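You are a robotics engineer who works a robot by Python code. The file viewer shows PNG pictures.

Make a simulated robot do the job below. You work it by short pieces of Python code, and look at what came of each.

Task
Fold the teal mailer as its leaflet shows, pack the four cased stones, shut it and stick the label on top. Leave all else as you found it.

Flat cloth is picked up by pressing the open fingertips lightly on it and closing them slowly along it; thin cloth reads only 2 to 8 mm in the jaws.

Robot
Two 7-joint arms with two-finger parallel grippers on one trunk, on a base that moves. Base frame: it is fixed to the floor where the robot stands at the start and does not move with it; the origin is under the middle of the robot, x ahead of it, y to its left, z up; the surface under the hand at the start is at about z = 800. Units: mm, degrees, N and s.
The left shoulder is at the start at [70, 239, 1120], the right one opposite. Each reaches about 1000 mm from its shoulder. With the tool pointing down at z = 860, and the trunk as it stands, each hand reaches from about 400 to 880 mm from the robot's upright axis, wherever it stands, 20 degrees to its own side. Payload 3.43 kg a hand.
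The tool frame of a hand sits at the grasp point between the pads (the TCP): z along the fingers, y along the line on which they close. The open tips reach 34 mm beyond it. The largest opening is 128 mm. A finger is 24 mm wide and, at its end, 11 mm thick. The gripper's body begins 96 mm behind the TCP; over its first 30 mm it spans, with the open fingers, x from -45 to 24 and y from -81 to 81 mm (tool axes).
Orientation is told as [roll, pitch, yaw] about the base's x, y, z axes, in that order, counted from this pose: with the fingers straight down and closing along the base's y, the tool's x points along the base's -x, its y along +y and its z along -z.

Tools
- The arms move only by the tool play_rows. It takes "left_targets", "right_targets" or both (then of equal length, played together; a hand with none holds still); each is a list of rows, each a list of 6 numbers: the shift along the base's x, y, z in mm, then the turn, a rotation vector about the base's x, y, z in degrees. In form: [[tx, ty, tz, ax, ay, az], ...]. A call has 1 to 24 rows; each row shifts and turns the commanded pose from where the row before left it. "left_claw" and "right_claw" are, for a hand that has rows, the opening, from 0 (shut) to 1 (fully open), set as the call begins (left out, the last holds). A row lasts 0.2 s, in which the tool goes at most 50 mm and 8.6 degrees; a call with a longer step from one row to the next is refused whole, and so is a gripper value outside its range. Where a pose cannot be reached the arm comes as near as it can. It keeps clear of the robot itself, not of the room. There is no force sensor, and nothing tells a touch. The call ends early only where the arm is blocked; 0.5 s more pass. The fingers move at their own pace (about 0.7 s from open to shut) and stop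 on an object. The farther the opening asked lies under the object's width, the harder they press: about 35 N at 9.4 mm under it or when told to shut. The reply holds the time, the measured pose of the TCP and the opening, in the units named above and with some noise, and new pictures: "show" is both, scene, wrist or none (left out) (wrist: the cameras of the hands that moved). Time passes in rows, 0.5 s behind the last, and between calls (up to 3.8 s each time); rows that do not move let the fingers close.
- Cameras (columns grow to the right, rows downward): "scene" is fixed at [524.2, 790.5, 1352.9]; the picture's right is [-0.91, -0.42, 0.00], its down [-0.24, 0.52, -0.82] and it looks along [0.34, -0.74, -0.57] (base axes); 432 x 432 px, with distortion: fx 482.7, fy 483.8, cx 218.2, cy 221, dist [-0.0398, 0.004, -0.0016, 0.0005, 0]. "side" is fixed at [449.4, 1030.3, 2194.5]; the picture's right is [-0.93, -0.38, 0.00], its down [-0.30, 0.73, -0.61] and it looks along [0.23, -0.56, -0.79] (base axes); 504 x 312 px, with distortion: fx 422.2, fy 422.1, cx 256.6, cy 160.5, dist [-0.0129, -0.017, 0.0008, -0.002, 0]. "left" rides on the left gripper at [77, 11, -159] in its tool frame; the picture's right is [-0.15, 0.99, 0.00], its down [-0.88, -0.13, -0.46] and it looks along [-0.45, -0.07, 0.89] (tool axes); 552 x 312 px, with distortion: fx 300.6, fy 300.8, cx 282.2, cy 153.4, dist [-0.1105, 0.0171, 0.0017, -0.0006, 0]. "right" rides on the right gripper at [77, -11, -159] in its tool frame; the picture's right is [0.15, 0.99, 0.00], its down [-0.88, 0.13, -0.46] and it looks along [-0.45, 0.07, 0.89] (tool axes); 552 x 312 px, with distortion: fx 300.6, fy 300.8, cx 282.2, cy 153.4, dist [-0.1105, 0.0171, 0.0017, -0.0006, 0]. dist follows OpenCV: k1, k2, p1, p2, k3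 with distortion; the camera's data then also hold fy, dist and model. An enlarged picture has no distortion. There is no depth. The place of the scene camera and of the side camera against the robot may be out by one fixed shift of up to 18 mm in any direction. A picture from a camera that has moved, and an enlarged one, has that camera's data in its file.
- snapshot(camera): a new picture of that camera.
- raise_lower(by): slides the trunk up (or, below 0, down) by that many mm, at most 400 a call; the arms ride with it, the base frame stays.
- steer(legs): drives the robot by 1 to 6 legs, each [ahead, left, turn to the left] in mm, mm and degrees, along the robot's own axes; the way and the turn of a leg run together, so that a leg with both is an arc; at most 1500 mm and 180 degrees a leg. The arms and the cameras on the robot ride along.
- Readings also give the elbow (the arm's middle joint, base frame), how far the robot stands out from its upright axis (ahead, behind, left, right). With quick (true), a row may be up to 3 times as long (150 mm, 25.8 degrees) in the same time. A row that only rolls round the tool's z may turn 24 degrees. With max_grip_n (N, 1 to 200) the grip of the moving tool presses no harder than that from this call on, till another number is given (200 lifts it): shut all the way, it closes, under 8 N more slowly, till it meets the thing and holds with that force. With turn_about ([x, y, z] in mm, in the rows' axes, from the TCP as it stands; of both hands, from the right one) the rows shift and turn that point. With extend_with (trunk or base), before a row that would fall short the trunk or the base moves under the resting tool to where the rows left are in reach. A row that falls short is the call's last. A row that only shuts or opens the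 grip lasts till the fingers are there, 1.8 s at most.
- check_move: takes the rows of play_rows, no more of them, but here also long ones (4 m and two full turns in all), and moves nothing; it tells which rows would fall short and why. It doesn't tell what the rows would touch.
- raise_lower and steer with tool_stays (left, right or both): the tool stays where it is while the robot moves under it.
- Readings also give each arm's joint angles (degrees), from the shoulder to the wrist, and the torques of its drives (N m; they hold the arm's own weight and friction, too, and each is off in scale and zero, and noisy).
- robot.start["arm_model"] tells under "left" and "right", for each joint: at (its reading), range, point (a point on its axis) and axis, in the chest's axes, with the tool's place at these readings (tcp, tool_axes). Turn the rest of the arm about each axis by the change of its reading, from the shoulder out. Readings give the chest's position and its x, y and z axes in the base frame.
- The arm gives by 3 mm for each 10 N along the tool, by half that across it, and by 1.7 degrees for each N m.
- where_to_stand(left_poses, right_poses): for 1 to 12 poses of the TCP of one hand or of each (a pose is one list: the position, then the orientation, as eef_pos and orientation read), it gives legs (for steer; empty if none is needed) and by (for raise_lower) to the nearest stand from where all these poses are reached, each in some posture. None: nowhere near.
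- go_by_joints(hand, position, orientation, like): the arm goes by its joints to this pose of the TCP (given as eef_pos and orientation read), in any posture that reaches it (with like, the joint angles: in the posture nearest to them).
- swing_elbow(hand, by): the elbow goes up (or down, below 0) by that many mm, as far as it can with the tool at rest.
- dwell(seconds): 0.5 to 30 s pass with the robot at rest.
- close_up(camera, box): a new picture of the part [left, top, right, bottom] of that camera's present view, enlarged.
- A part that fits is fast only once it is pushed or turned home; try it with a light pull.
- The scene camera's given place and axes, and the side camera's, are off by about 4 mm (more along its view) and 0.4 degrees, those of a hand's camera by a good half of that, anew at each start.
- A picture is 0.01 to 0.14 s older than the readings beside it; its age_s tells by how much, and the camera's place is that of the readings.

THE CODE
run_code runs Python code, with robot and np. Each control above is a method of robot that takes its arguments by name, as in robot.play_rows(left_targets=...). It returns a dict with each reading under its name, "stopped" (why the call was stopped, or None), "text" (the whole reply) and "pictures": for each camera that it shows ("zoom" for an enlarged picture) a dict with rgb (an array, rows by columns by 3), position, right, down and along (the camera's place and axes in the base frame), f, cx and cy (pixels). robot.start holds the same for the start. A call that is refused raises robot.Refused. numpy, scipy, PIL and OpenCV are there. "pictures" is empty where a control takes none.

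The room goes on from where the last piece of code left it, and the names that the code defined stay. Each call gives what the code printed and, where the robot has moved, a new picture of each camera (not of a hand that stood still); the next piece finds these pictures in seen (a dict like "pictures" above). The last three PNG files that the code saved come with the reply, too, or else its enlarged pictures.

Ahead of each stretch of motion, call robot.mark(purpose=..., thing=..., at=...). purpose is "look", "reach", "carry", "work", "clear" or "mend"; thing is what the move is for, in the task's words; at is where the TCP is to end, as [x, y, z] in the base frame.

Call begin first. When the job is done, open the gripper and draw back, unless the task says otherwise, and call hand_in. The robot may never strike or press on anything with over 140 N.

Request:
begin()

```text
The code runs in /workdir/runs/start0.
clock: 0.0
left_eef_pos: [521.9, 334.0, 1008.7]
left_orientation: [-0.1, 0.1, 0.0]
left_opening: 128.0
left_joint angles: [85.4, 56.7, -62.4, 114.5, -82.3, 112.5, -121.2]
left_joint torques: [21.03, 2.32, 7.72, -0.17, 0.18, -0.13, -0.09]
left_elbow: [329.6, 577.6, 1112.4]
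right_eef_pos: [512.8, -95.8, 1024.7]
right_orientation: [-0.1, 0.0, 0.1]
right_opening: 128.2
right_joint angles: [98.2, 29.3, -77.2, 113.1, -76.7, 102.5, -94.0]
right_joint torques: [23.68, 2.62, 8.52, -0.65, -0.14, -0.04, 0.16]
right_elbow: [453.0, -419.0, 1185.2]
trunk travel left (down, up): [-600.0, 340.0]
robot x, y, heading: [-3.0, 0.6, 0.2]
stands out: [578.0, 299.0, 665.0, 493.0]
chest position: [3.7, 0.7, 1119.8]
chest axes: [[1.0, 0.0, -0.004], [0.0, 1.0, -0.0009], [0.004, 0.0009, 1.0]]
at 0 s; pictures: scene, right, left, side
```

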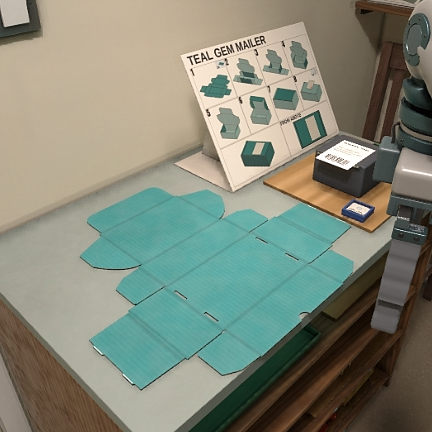

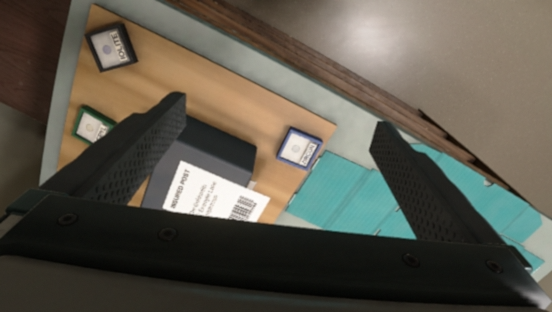

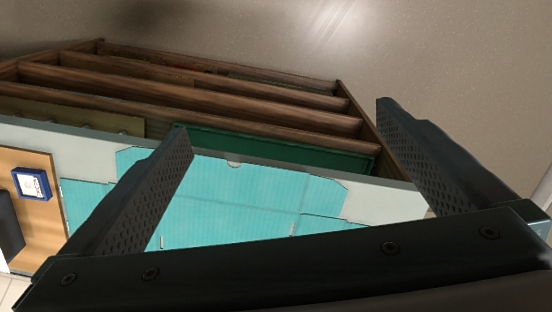

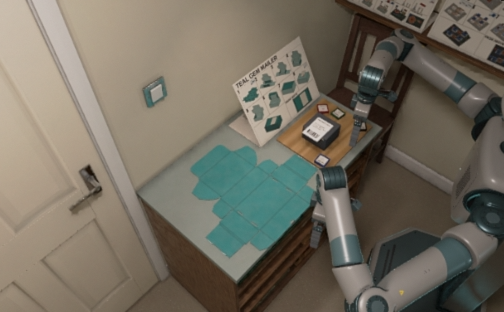

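```python
import numpy as np, cv2
from PIL import Image
print(robot.start.keys())
print(robot.start['text'])
for k,v in robot.start['pictures'].items():
    print(k,{a:(b if a!='rgb' else b.shape) for a,b in v.items()})
def save(p,name):
    Image.fromarray(p['rgb'] if isinstance(p,dict) else p).save(name)
r=robot.close_up(camera='scene',box=[175,15,345,195])
z=r['pictures']['zoom']; print(z['rgb'].shape, {a:b for a,b in z.items() if a!='rgb'}); save(z,'leaf.png')
print(r['text'])
```

```text
dict_keys(['stopped', 'text', 'clock', 'left_eef_pos', 'left_orientation', 'left_opening', 'left_joint angles', 'left_joint torques', 'left_elbow', 'right_eef_pos', 'right_orientation', 'right_opening', 'right_joint angles', 'right_joint torques', 'right_elbow', 'trunk travel left (down, up)', 'robot x, y, heading', 'stands out', 'chest position', 'chest axes', 'pictures', 'arm_model'])
clock: 0.0
left_eef_pos: [521.9, 334.0, 1008.7]
left_orientation: [-0.1, 0.1, 0.0]
left_opening: 128.0
left_joint angles: [85.4, 56.7, -62.4, 114.5, -82.3, 112.5, -121.2]
left_joint torques: [21.03, 2.32, 7.72, -0.17, 0.18, -0.13, -0.09]
left_elbow: [329.6, 577.6, 1112.4]
right_eef_pos: [512.8, -95.8, 1024.7]
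right_orientation: [-0.1, 0.0, 0.1]
right_opening: 128.2
right_joint angles: [98.2, 29.3, -77.2, 113.1, -76.7, 102.5, -94.0]
right_joint torques: [23.68, 2.62, 8.52, -0.65, -0.14, -0.04, 0.16]
right_elbow: [453.0, -419.0, 1185.2]
trunk travel left (down, up): [-600.0, 340.0]
robot x, y, heading: [-3.0, 0.6, 0.2]
stands out: [578.0, 299.0, 665.0, 493.0]
chest position: [3.7, 0.7, 1119.8]
chest axes: [[1.0, 0.0, -0.004], [0.0, 1.0, -0.0009], [0.004, 0.0009, 1.0]]
scene {'position': array([ 524.2,  790.5, 1352.9]), 'right': array([-0.9079, -0.4191,  0.    ]), 'down': array([-0.2399,  0.5198, -0.8199]), 'along': array([ 0.3436, -0.7444, -0.5725]), 'f': 482.7, 'cx': 218.2, 'cy': 221.0, 'fy': 483.8, 'dist': array([-0.0398,  0.004 , -0.0016,  0.0005,  0.    ]), 'model': 'radial', 'age_s': 0.074, 'rgb': (432, 432, 3)}
right {'position': array([ 437.8, -107.8, 1184.6]), 'right': array([-0.1458,  0.9893, -0.0013]), 'down': array([0.8812, 0.1304, 0.4544]), 'along': array([ 0.4497,  0.0651, -0.8908]), 'f': 300.6, 'cx': 282.2, 'cy': 153.4, 'fy': 300.8, 'dist': array([-0.1105,  0.0171,  0.0017, -0.0006,  0.    ]), 'model': 'radial', 'age_s': 0.033, 'rgb': (312, 552, 3)}
left {'position': array([ 446.8,  346.6, 1166.7]), 'right': array([ 1.454e-01,  9.893e-01, -8.000e-04]), 'down': array([ 0.8815, -0.1293,  0.4543]), 'along': array([ 0.4494, -0.0668, -0.8908]), 'f': 300.6, 'cx': 282.2, 'cy': 153.4, 'fy': 300.8, 'dist': array([-0.1105,  0.0171,  0.0017, -0.0006,  0.    ]), 'model': 'radial', 'age_s': 0.038, 'rgb': (312, 552, 3)}
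side {'position': array([ 449.4, 1030.3, 2194.5]), 'right': array([-0.9252, -0.3794,  0.    ]), 'down': array([-0.3006,  0.7331, -0.6101]), 'along': array([ 0.2315, -0.5645, -0.7924]), 'f': 422.2, 'cx': 256.6, 'cy': 160.5, 'fy': 422.1, 'dist': array([-0.0129, -0.017 ,  0.0008, -0.002 ,  0.    ]), 'model': 'radial', 'age_s': 0.074, 'rgb': (312, 504, 3)}
(432, 432, 3) {'position': array([ 524.2,  790.5, 1352.9]), 'right': array([-0.9079, -0.4191,  0.    ]), 'down': array([-0.2399,  0.5198, -0.8199]), 'along': array([ 0.3436, -0.7444, -0.5725]), 'f': 1151.4, 'cx': 115.4, 'cy': 493.7, 'age_s': 0.074}
2.39 times; it has an f, cx and cy of its own
at 0 s; pictures: leaf.png
```

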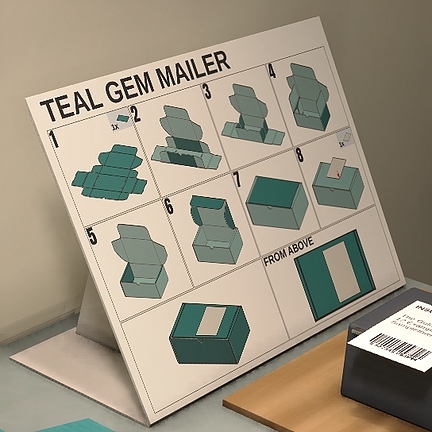

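```python
def zoom(cam,box):
    r=robot.close_up(camera=cam,box=box); return r['pictures']['zoom']
ims=[]
for box in [[190,55,262,127],[240,35,312,107],[200,90,272,162],[255,65,327,137],[225,120,297,192],[270,95,342,167]]:
    z=zoom('scene',box); ims.append(z['rgb'])
for i in range(3):
    Image.fromarray(np.hstack(ims[2*i:2*i+2])).resize((1728,864),Image.LANCZOS).save(f'l{i}.png')
```

```text
at 0 s; pictures: l0.png, l1.png, l2.png
```

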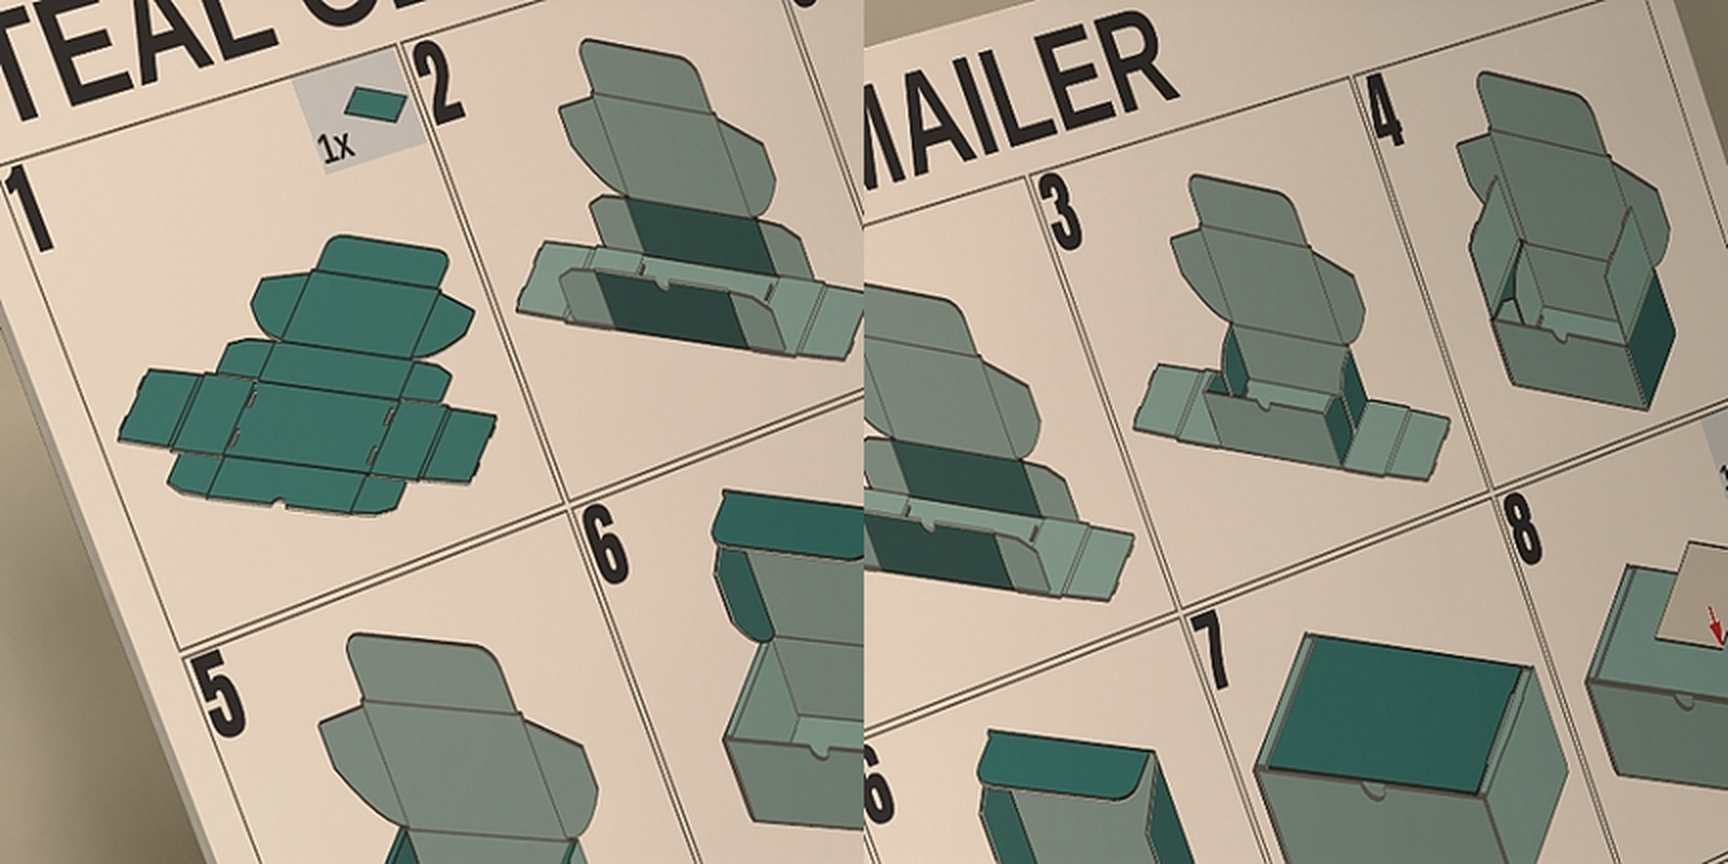

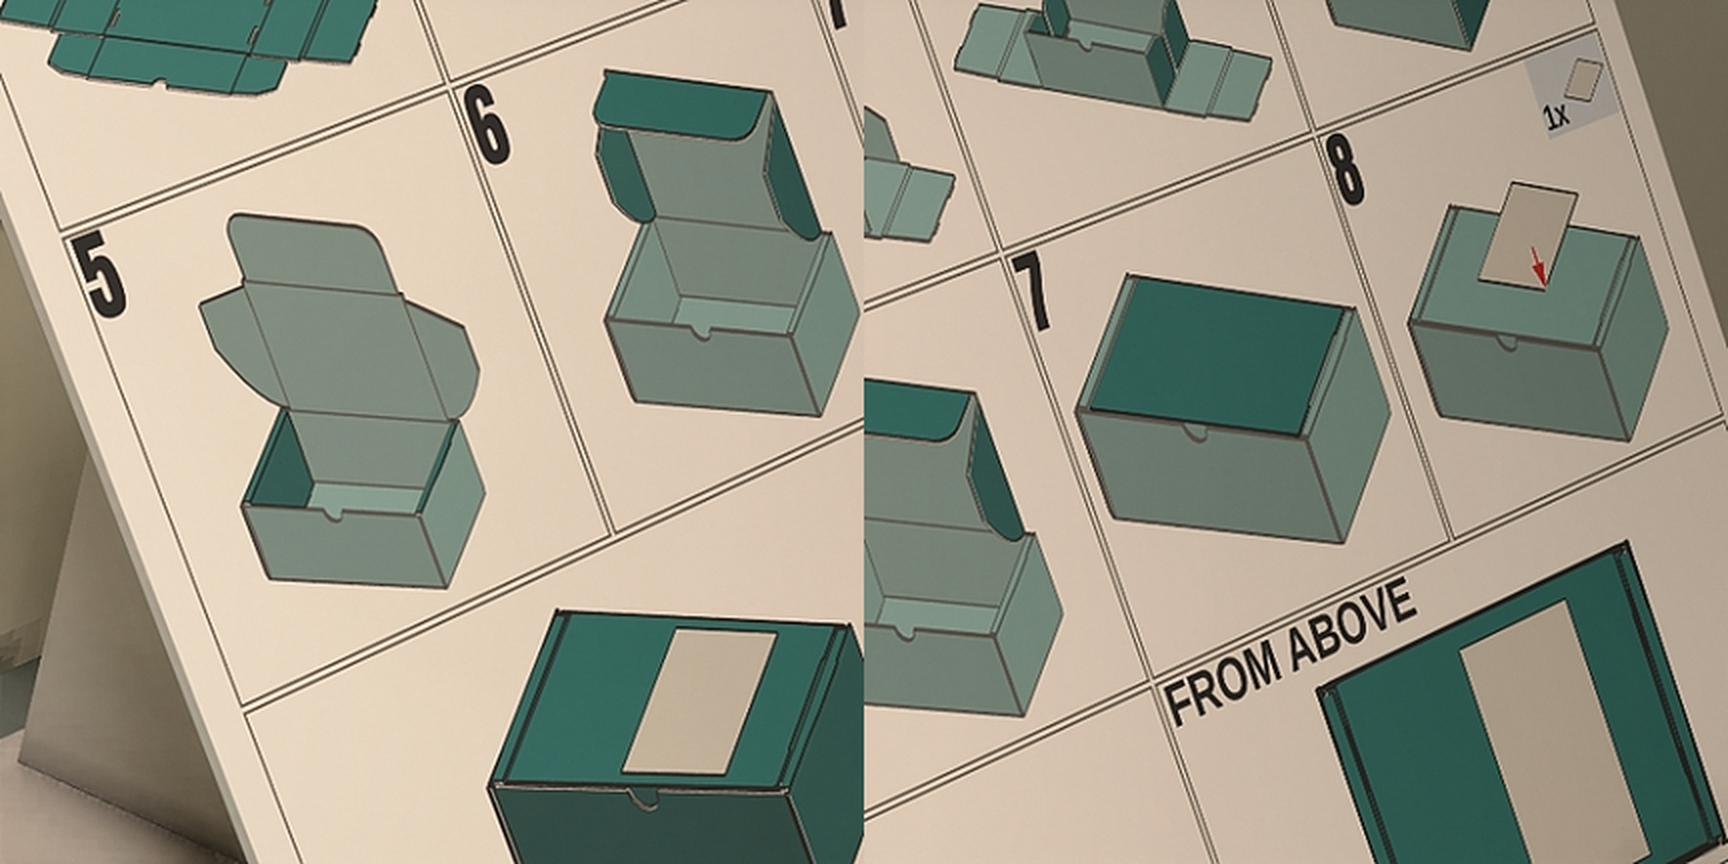

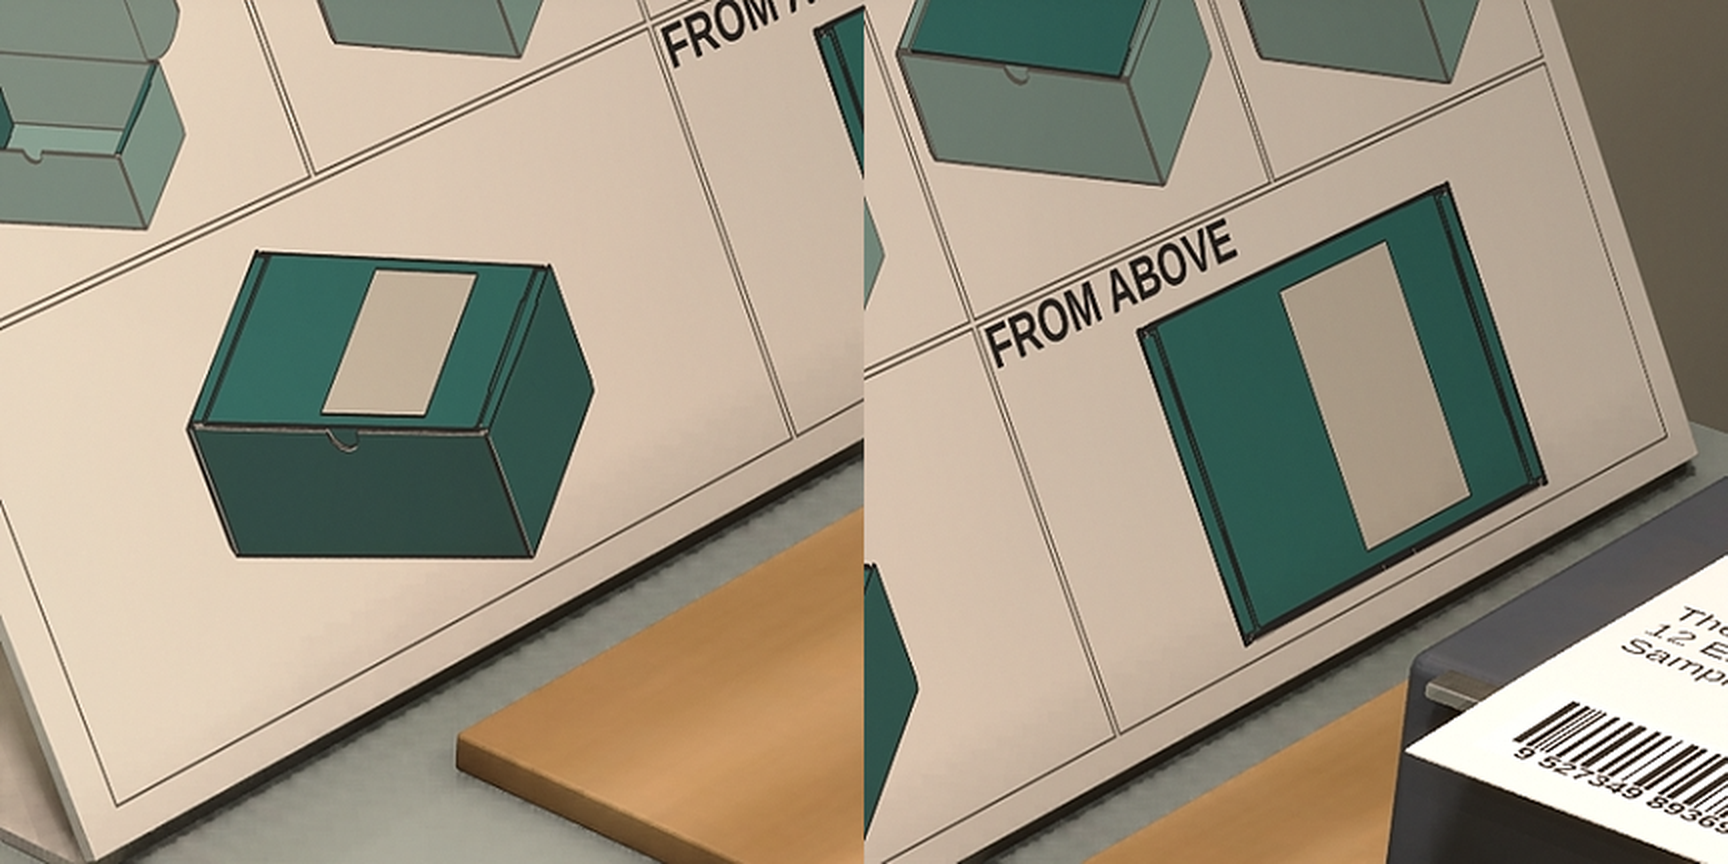

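```python
def proj(p,P):
    P=np.asarray(P,float); d=P-p['position']
    x=d@p['right']; y=d@p['down']; z=d@p['along']
    x=x/z;y=y/z
    if 'dist' in p and p['dist'] is not None:
        k1,k2,p1,p2,k3=p['dist']; r2=x*x+y*y; f=1+k1*r2+k2*r2*r2+k3*r2**3
        x,y=x*f+2*p1*x*y+p2*(r2+2*x*x), y*f+p1*(r2+2*y*y)+2*p2*x*y
    return np.stack([p['f']*x+p['cx'],p.get('fy',p['f'])*y+p['cy']],-1)
def ray(p,uv):
    u,v=uv
    x=(u-p['cx'])/p['f']; y=(v-p['cy'])/p.get('fy',p['f'])
    if 'dist' in p and p['dist'] is not None:
        K=np.eye(3); q=cv2.undistortPointsIter(np.array([[[x,y]]],float),K,np.array(p['dist'],float),None,None,(3,50,1e-10))[0,0]; x,y=q
    d=p['right']*x+p['down']*y+p['along']; return d/np.linalg.norm(d)
def onz(p,uv,z):
    d=ray(p,uv); return p['position']+d*(z-p['position'][2])/d[2]
def tri(obs):
    A=np.zeros((3,3));b=np.zeros(3)
    for p,uv in obs:
        d=ray(p,uv);M=np.eye(3)-np.outer(d,d);A+=M;b+=M@p['position']
    X=np.linalg.solve(A,b)
    return X,[np.linalg.norm(np.cross(X-p['position'],ray(p,uv))) for p,uv in obs]
def tiles(cam,box,size=72):
    l,t,r,b=box; out=[]
    nx=int(np.ceil((r-l)/(size-6))); ny=int(np.ceil((b-t)/(size-6)))
    H,W={'scene':(432,432),'side':(312,504)}.get(cam,(312,552))
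    sx=size*W/H
    nx=int(np.ceil((r-l)/(sx-6)))
    for i in range(nx):
        for j in range(ny):
            x0=min(l+i*(sx-6),W-sx); y0=min(t+j*(size-6),H-size)
            out.append(zoom(cam,[x0,y0,x0+sx,y0+size]))
    return out
def ortho(pics,O,U,V,w,h,s):
    # image: origin O, column axis U, row axis V, w,h mm, s px/mm
    gu,gv=np.meshgrid((np.arange(int(w*s)))/s,(np.arange(int(h*s)))/s)
    P=np.asarray(O,float)+gu[...,None]*np.asarray(U,float)+gv[...,None]*np.asarray(V,float)
    img=np.zeros(P.shape[:2]+(3,),np.uint8); best=np.full(P.shape[:2],-1.0)
    for p in pics:
        uv=proj(p,P).astype(np.float32); H,W=p['rgb'].shape[:2]
        m=np.minimum(np.minimum(uv[...,0],W-1-uv[...,0]),np.minimum(uv[...,1],H-1-uv[...,1]))
        m[((P-p['position'])@p['along'])<=0]=-1
        o=cv2.remap(p['rgb'],uv[...,0],uv[...,1],cv2.INTER_LINEAR)
        k=(m>best)&(m>=0); img[k]=o[k]; best[k]=m[k]
    return img
def topview(pics,x0,x1,y0,y1,z,s,grid=50):
    # up = +x, right = -y
    img=ortho(pics,[x1,y1,z],[0,-1,0],[-1,0,0],y1-y0,x1-x0,s)
    if grid:
        for x in range(int(np.ceil(x0/grid))*grid,x1,grid):
            r=int((x1-x)*s); cv2.line(img,(0,r),(12,r),(255,0,0),1); cv2.putText(img,str(x),(14,r+4),0,0.4,(255,255,0),1)
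            for y in range(int(np.ceil(y0/grid))*grid,y1,grid):
                cv2.drawMarker(img,(int((y1-y)*s),r),(255,0,0),0,5,1)
        for y in range(int(np.ceil(y0/grid))*grid,y1,grid):
            c=int((y1-y)*s); cv2.line(img,(c,0),(c,12),(255,0,0),1); cv2.putText(img,str(y),(c-12,24),0,0.4,(255,255,0),1)
    return img
T0=tiles('scene',[0,110,432,432])
print(len(T0),T0[0]['f'],T0[0]['rgb'].shape)
save(topview(T0,400,1150,-400,650,800,1.5),'top.png')
S0=tiles('side',[130,80,390,300],52)
print(len(S0),S0[0]['f'],S0[0]['rgb'].shape)
save(topview(S0,400,1150,-400,650,800,1.5),'top2.png')
```

```text
35 2833.8 (432, 432, 3)
20 2530.0 (313, 504, 3)
at 0 s; pictures: top.png, top2.png
```

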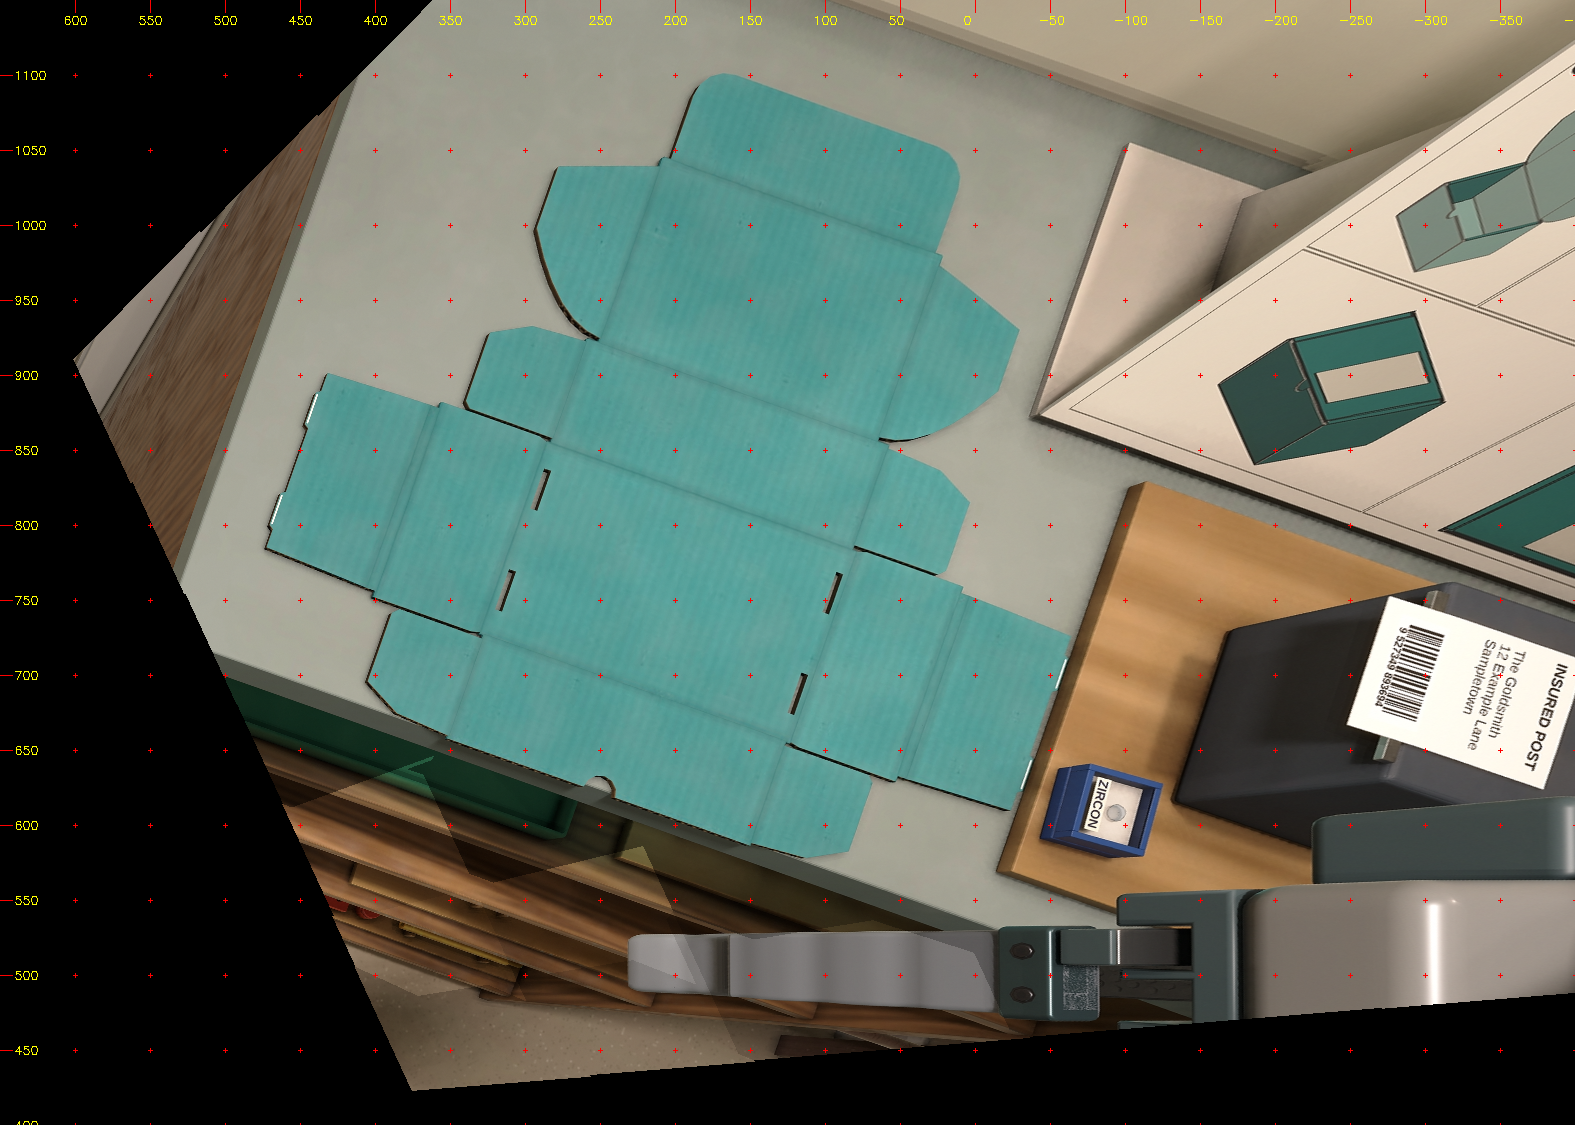

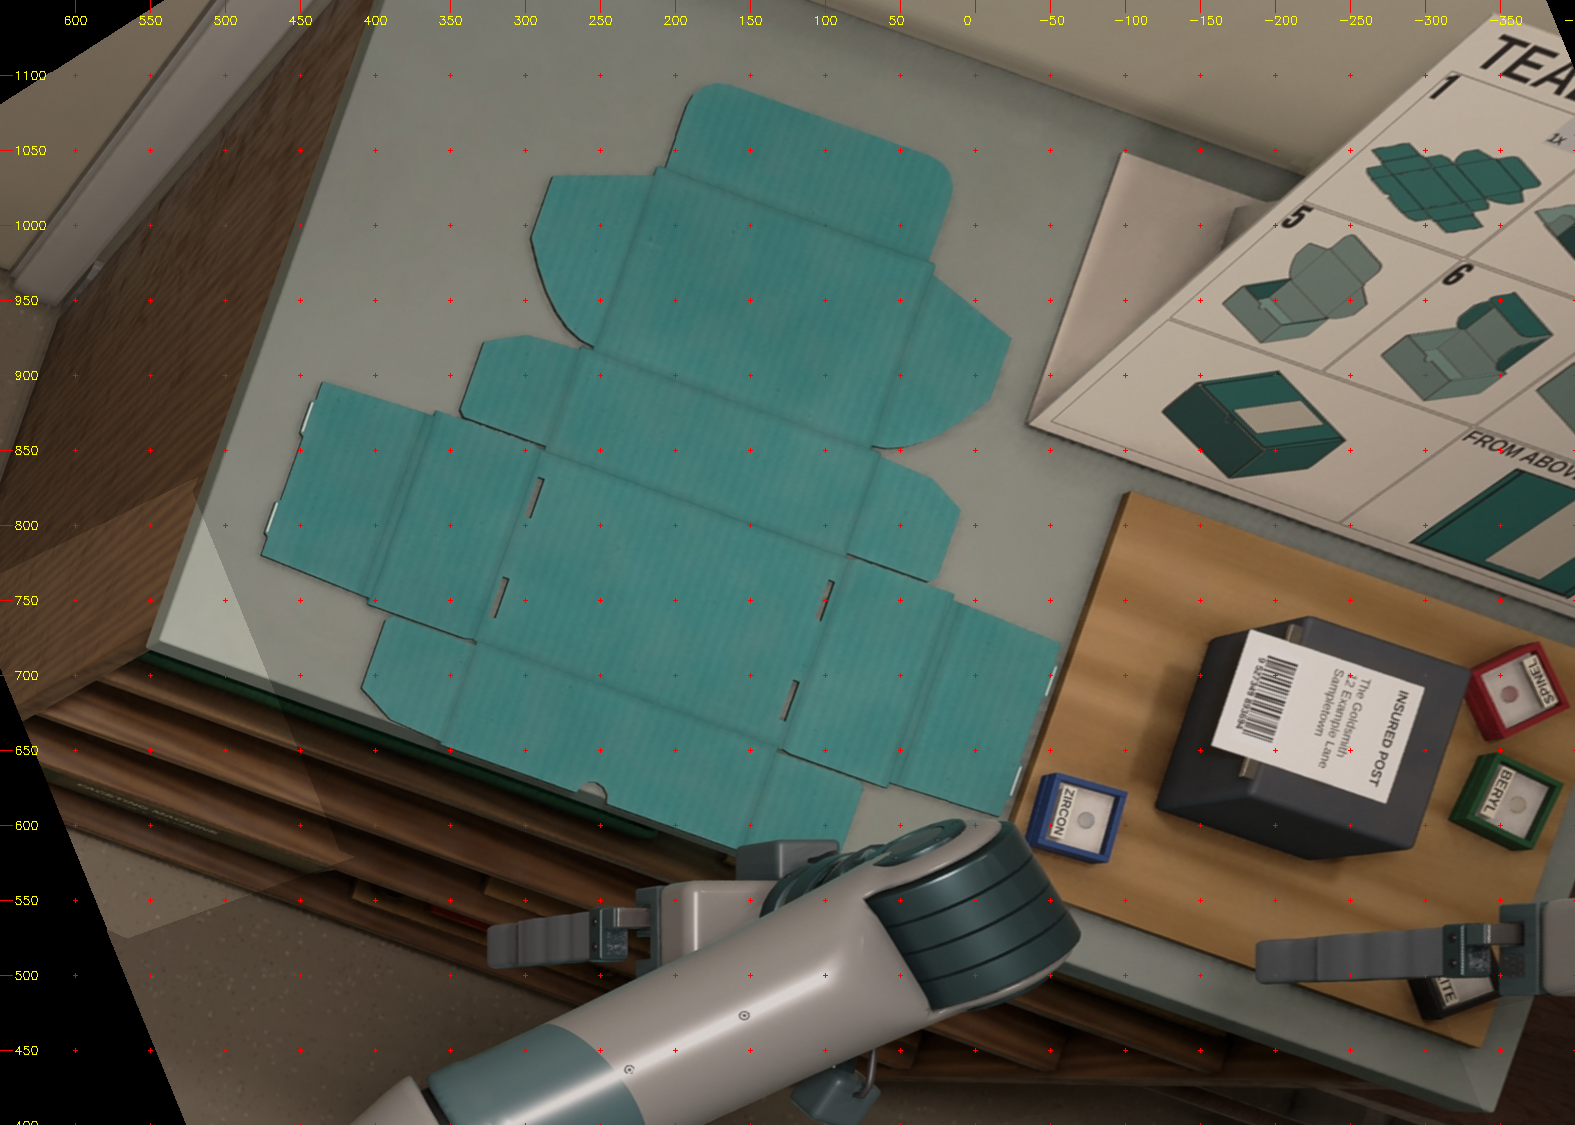

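```python
L0=tiles('left',[0,100,460,290],78)
R0=tiles('right',[40,0,552,260],78)
print(len(L0),len(R0),L0[0]['rgb'].shape)
save(topview(L0,500,850,-150,500,803,2),'a.png')
save(topview(R0,400,850,-420,300,803,2),'b.png')
z1=zoom('scene',[332,140,432,340]); z2=zoom('side',[330,50,410,150]); z3=zoom('side',[290,165,370,260])
Image.fromarray(np.hstack([z1['rgb'],cv2.resize(z2['rgb'],(696,432)),cv2.resize(z3['rgb'],(696,432))])).save('c.png')
import json
print(robot.start['arm_model'])
```

```text
12 16 (315, 552, 3)
{'left': {'at': [85.35, 56.66, -62.42, 114.53, -82.3, 112.48, -121.2], 'range': [[-66.0, 170.0], [-23.0, 147.0], [-147.0, 147.0], [2.0, 144.0], [-164.0, 164.0], [-115.0, 115.0], [-172.0, 172.0]], 'point': [[65.5, 162.3, 0.8], [65.5, 238.4, 0.8], [135.9, 345.8, -4.5], [325.5, 580.4, -3.8], [403.6, 513.5, 41.9], [512.7, 332.6, 130.0], [513.1, 332.7, 75.0]], 'axis': [[0.0, -1.0, -0.0009], [0.077, -0.0009, 0.997], [-0.548, -0.8354, 0.0416], [0.3174, -0.2537, -0.9137], [-0.4766, 0.7904, -0.385], [0.855, 0.5186, 0.0064], [-0.0069, -0.0009, 1.0]], 'slides': [False, False, False, False, False, False, False], 'tcp': [514.3, 332.8, -106.0], 'tool_axes': [[-1.0, -0.0008, -0.0069], [-0.0008, 1.0, 0.0009], [0.0069, 0.0009, -1.0]]}, 'right': {'at': [98.23, 29.27, -77.17, 113.05, -76.69, 102.47, -93.96], 'range': [[-66.0, 170.0], [-23.0, 147.0], [-147.0, 147.0], [2.0, 144.0], [-164.0, 164.0], [-115.0, 115.0], [-172.0, 172.0]], 'point': [[65.5, -164.3, 0.5], [65.5, -240.4, 0.4], [176.4, -303.3, 16.9], [449.4, -422.2, 64.7], [488.1, -321.1, 95.7], [503.2, -98.2, 145.4], [503.6, -98.2, 90.4]], 'axis': [[0.0, -1.0, -0.0009], [0.1472, 0.0009, -0.9891], [0.8628, -0.4891, 0.128], [-0.2509, -0.1945, 0.9483], [0.066, 0.9739, 0.2172], [-0.9976, 0.0692, -0.007], [0.0071, 0.0008, -1.0]],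 'slides': [False, False, False, False, False, False, False], 'tcp': [504.8, -98.0, -90.6], 'tool_axes': [[-1.0, 0.0001, -0.0071], [0.0001, 1.0, 0.0008], [0.0071, 0.0008, -1.0]]}}
at 0 s; pictures: a.png, b.png, c.png
```

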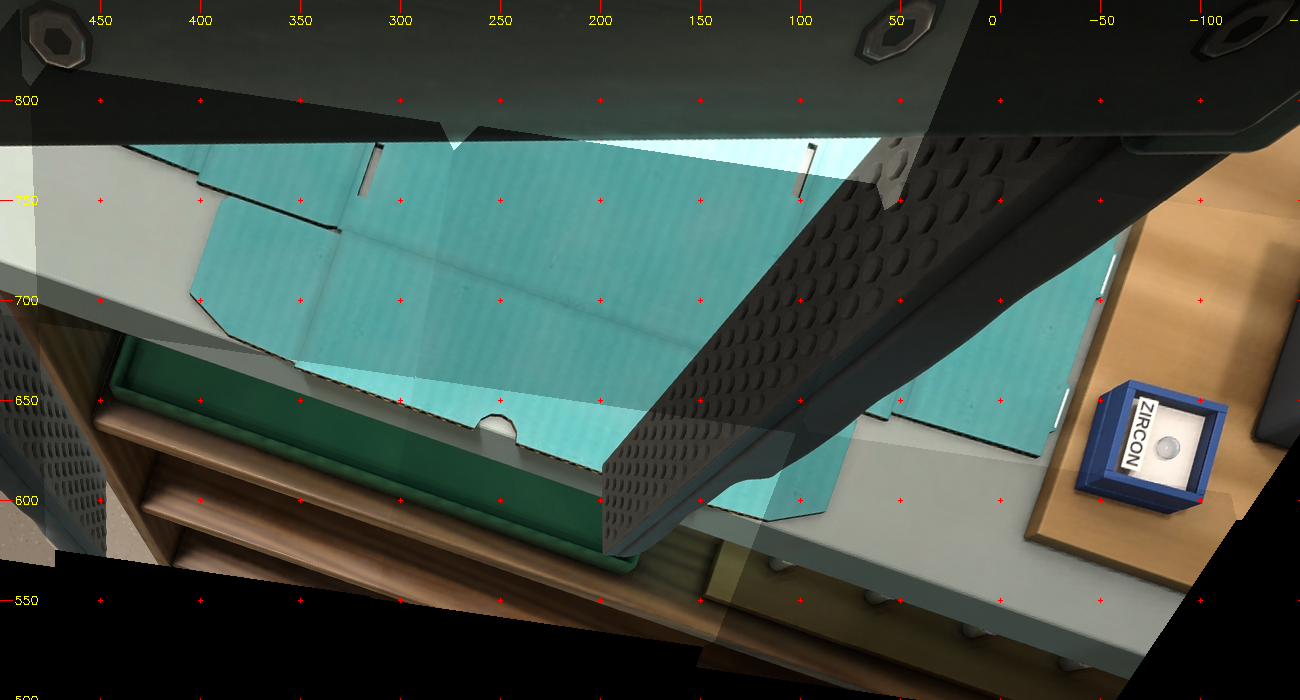

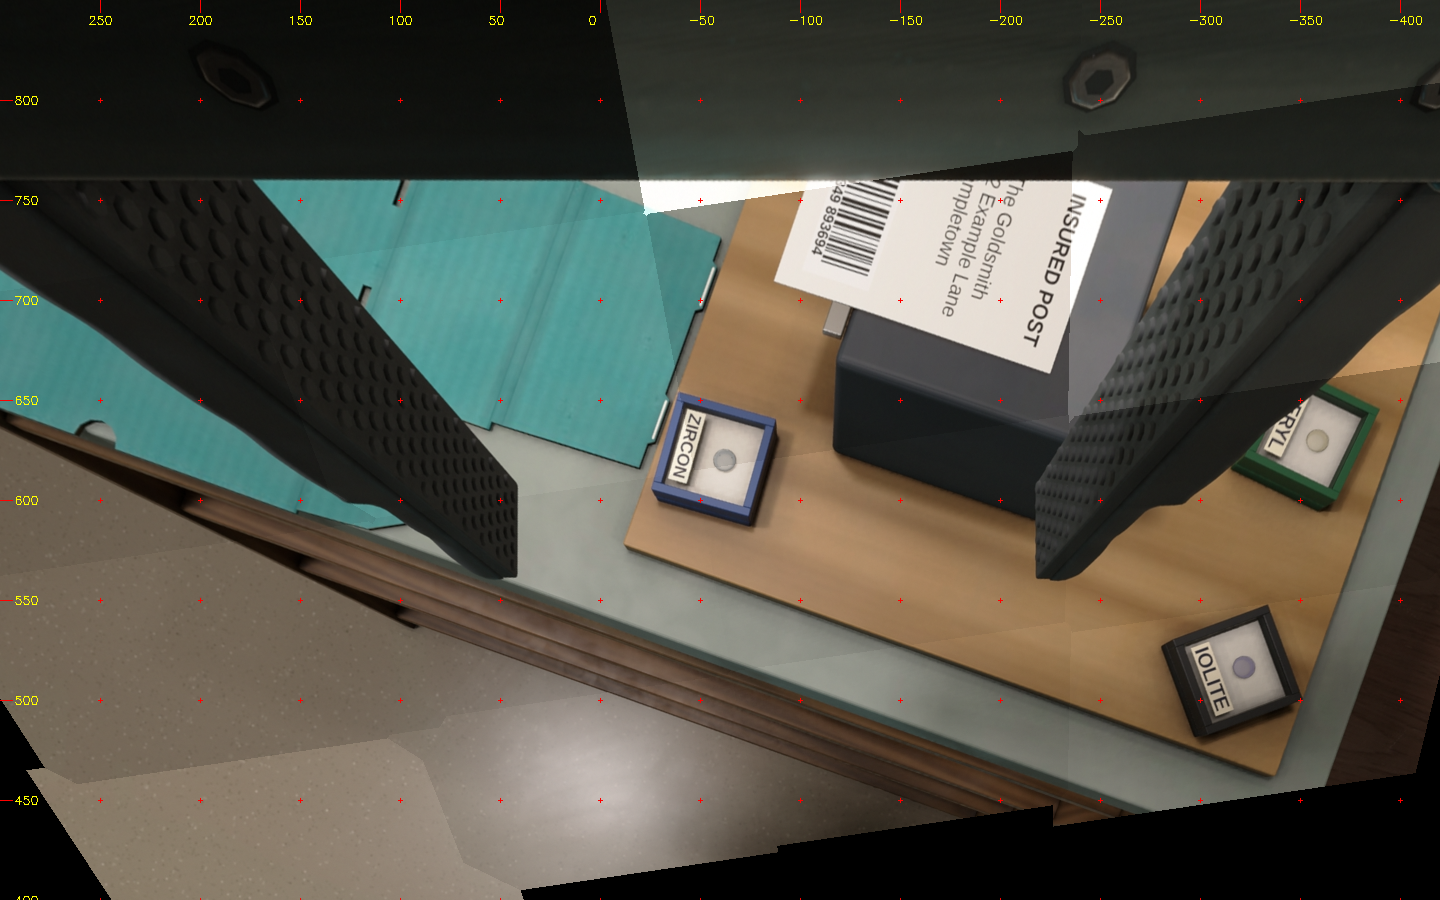

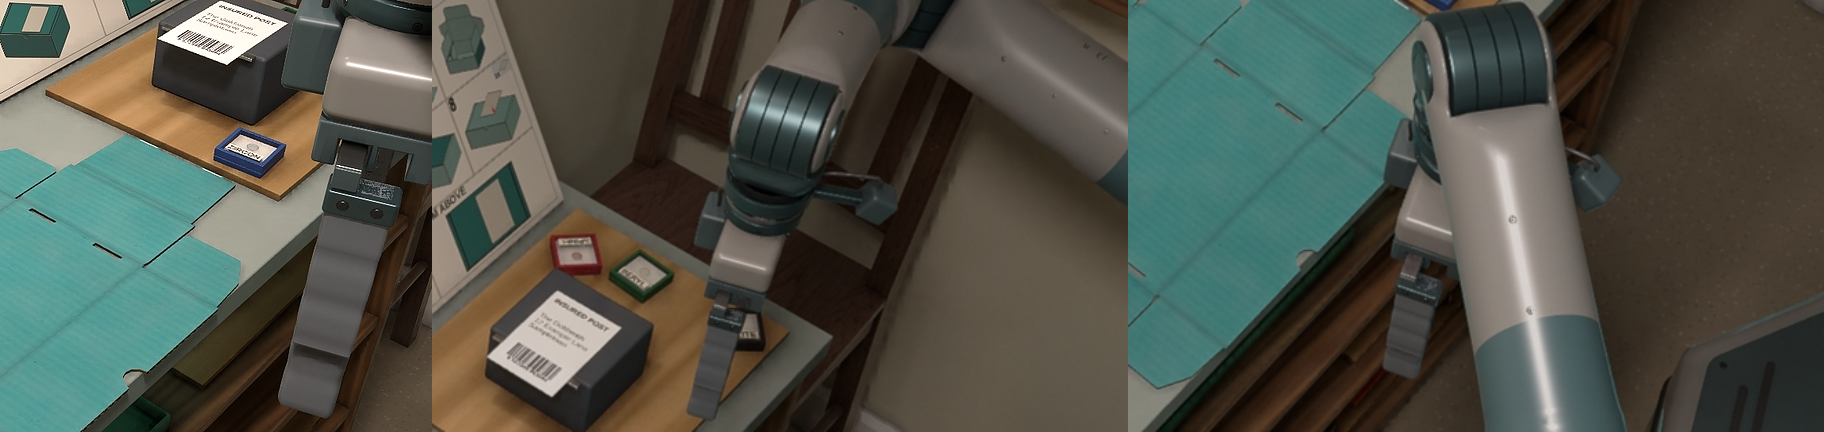

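```python
def montage(ims,name,cols=2,scale=2):
    ims=[(i['rgb'] if isinstance(i,dict) else i) for i in ims]
    h=max(i.shape[0] for i in ims); w=max(i.shape[1] for i in ims)
    rows=int(np.ceil(len(ims)/cols)); M=np.zeros((rows*h,cols*w,3),np.uint8)
    for k,i in enumerate(ims):
        M[(k//cols)*h:(k//cols)*h+i.shape[0],(k%cols)*w:(k%cols)*w+i.shape[1]]=i
    if scale!=1: M=cv2.resize(M,None,fx=scale,fy=scale,interpolation=cv2.INTER_CUBIC)
    save(M,name)
montage([zoom('scene',b) for b in [[80,325,152,397],[180,315,252,387],[70,205,142,277],[110,255,182,327]]],'a.png',2,1.7)
montage([zoom('scene',b) for b in [[270,275,342,347],[290,190,362,262],[300,130,380,210],[190,180,262,252]]],'b.png',2,1.7)
montage([zoom('left',b) for b in [[180,135,290,197],[290,160,400,222],[0,150,130,222],[80,130,190,192]]],'c.png',2,1.5)
```

```text
at 0 s; pictures: a.png, b.png, c.png
```

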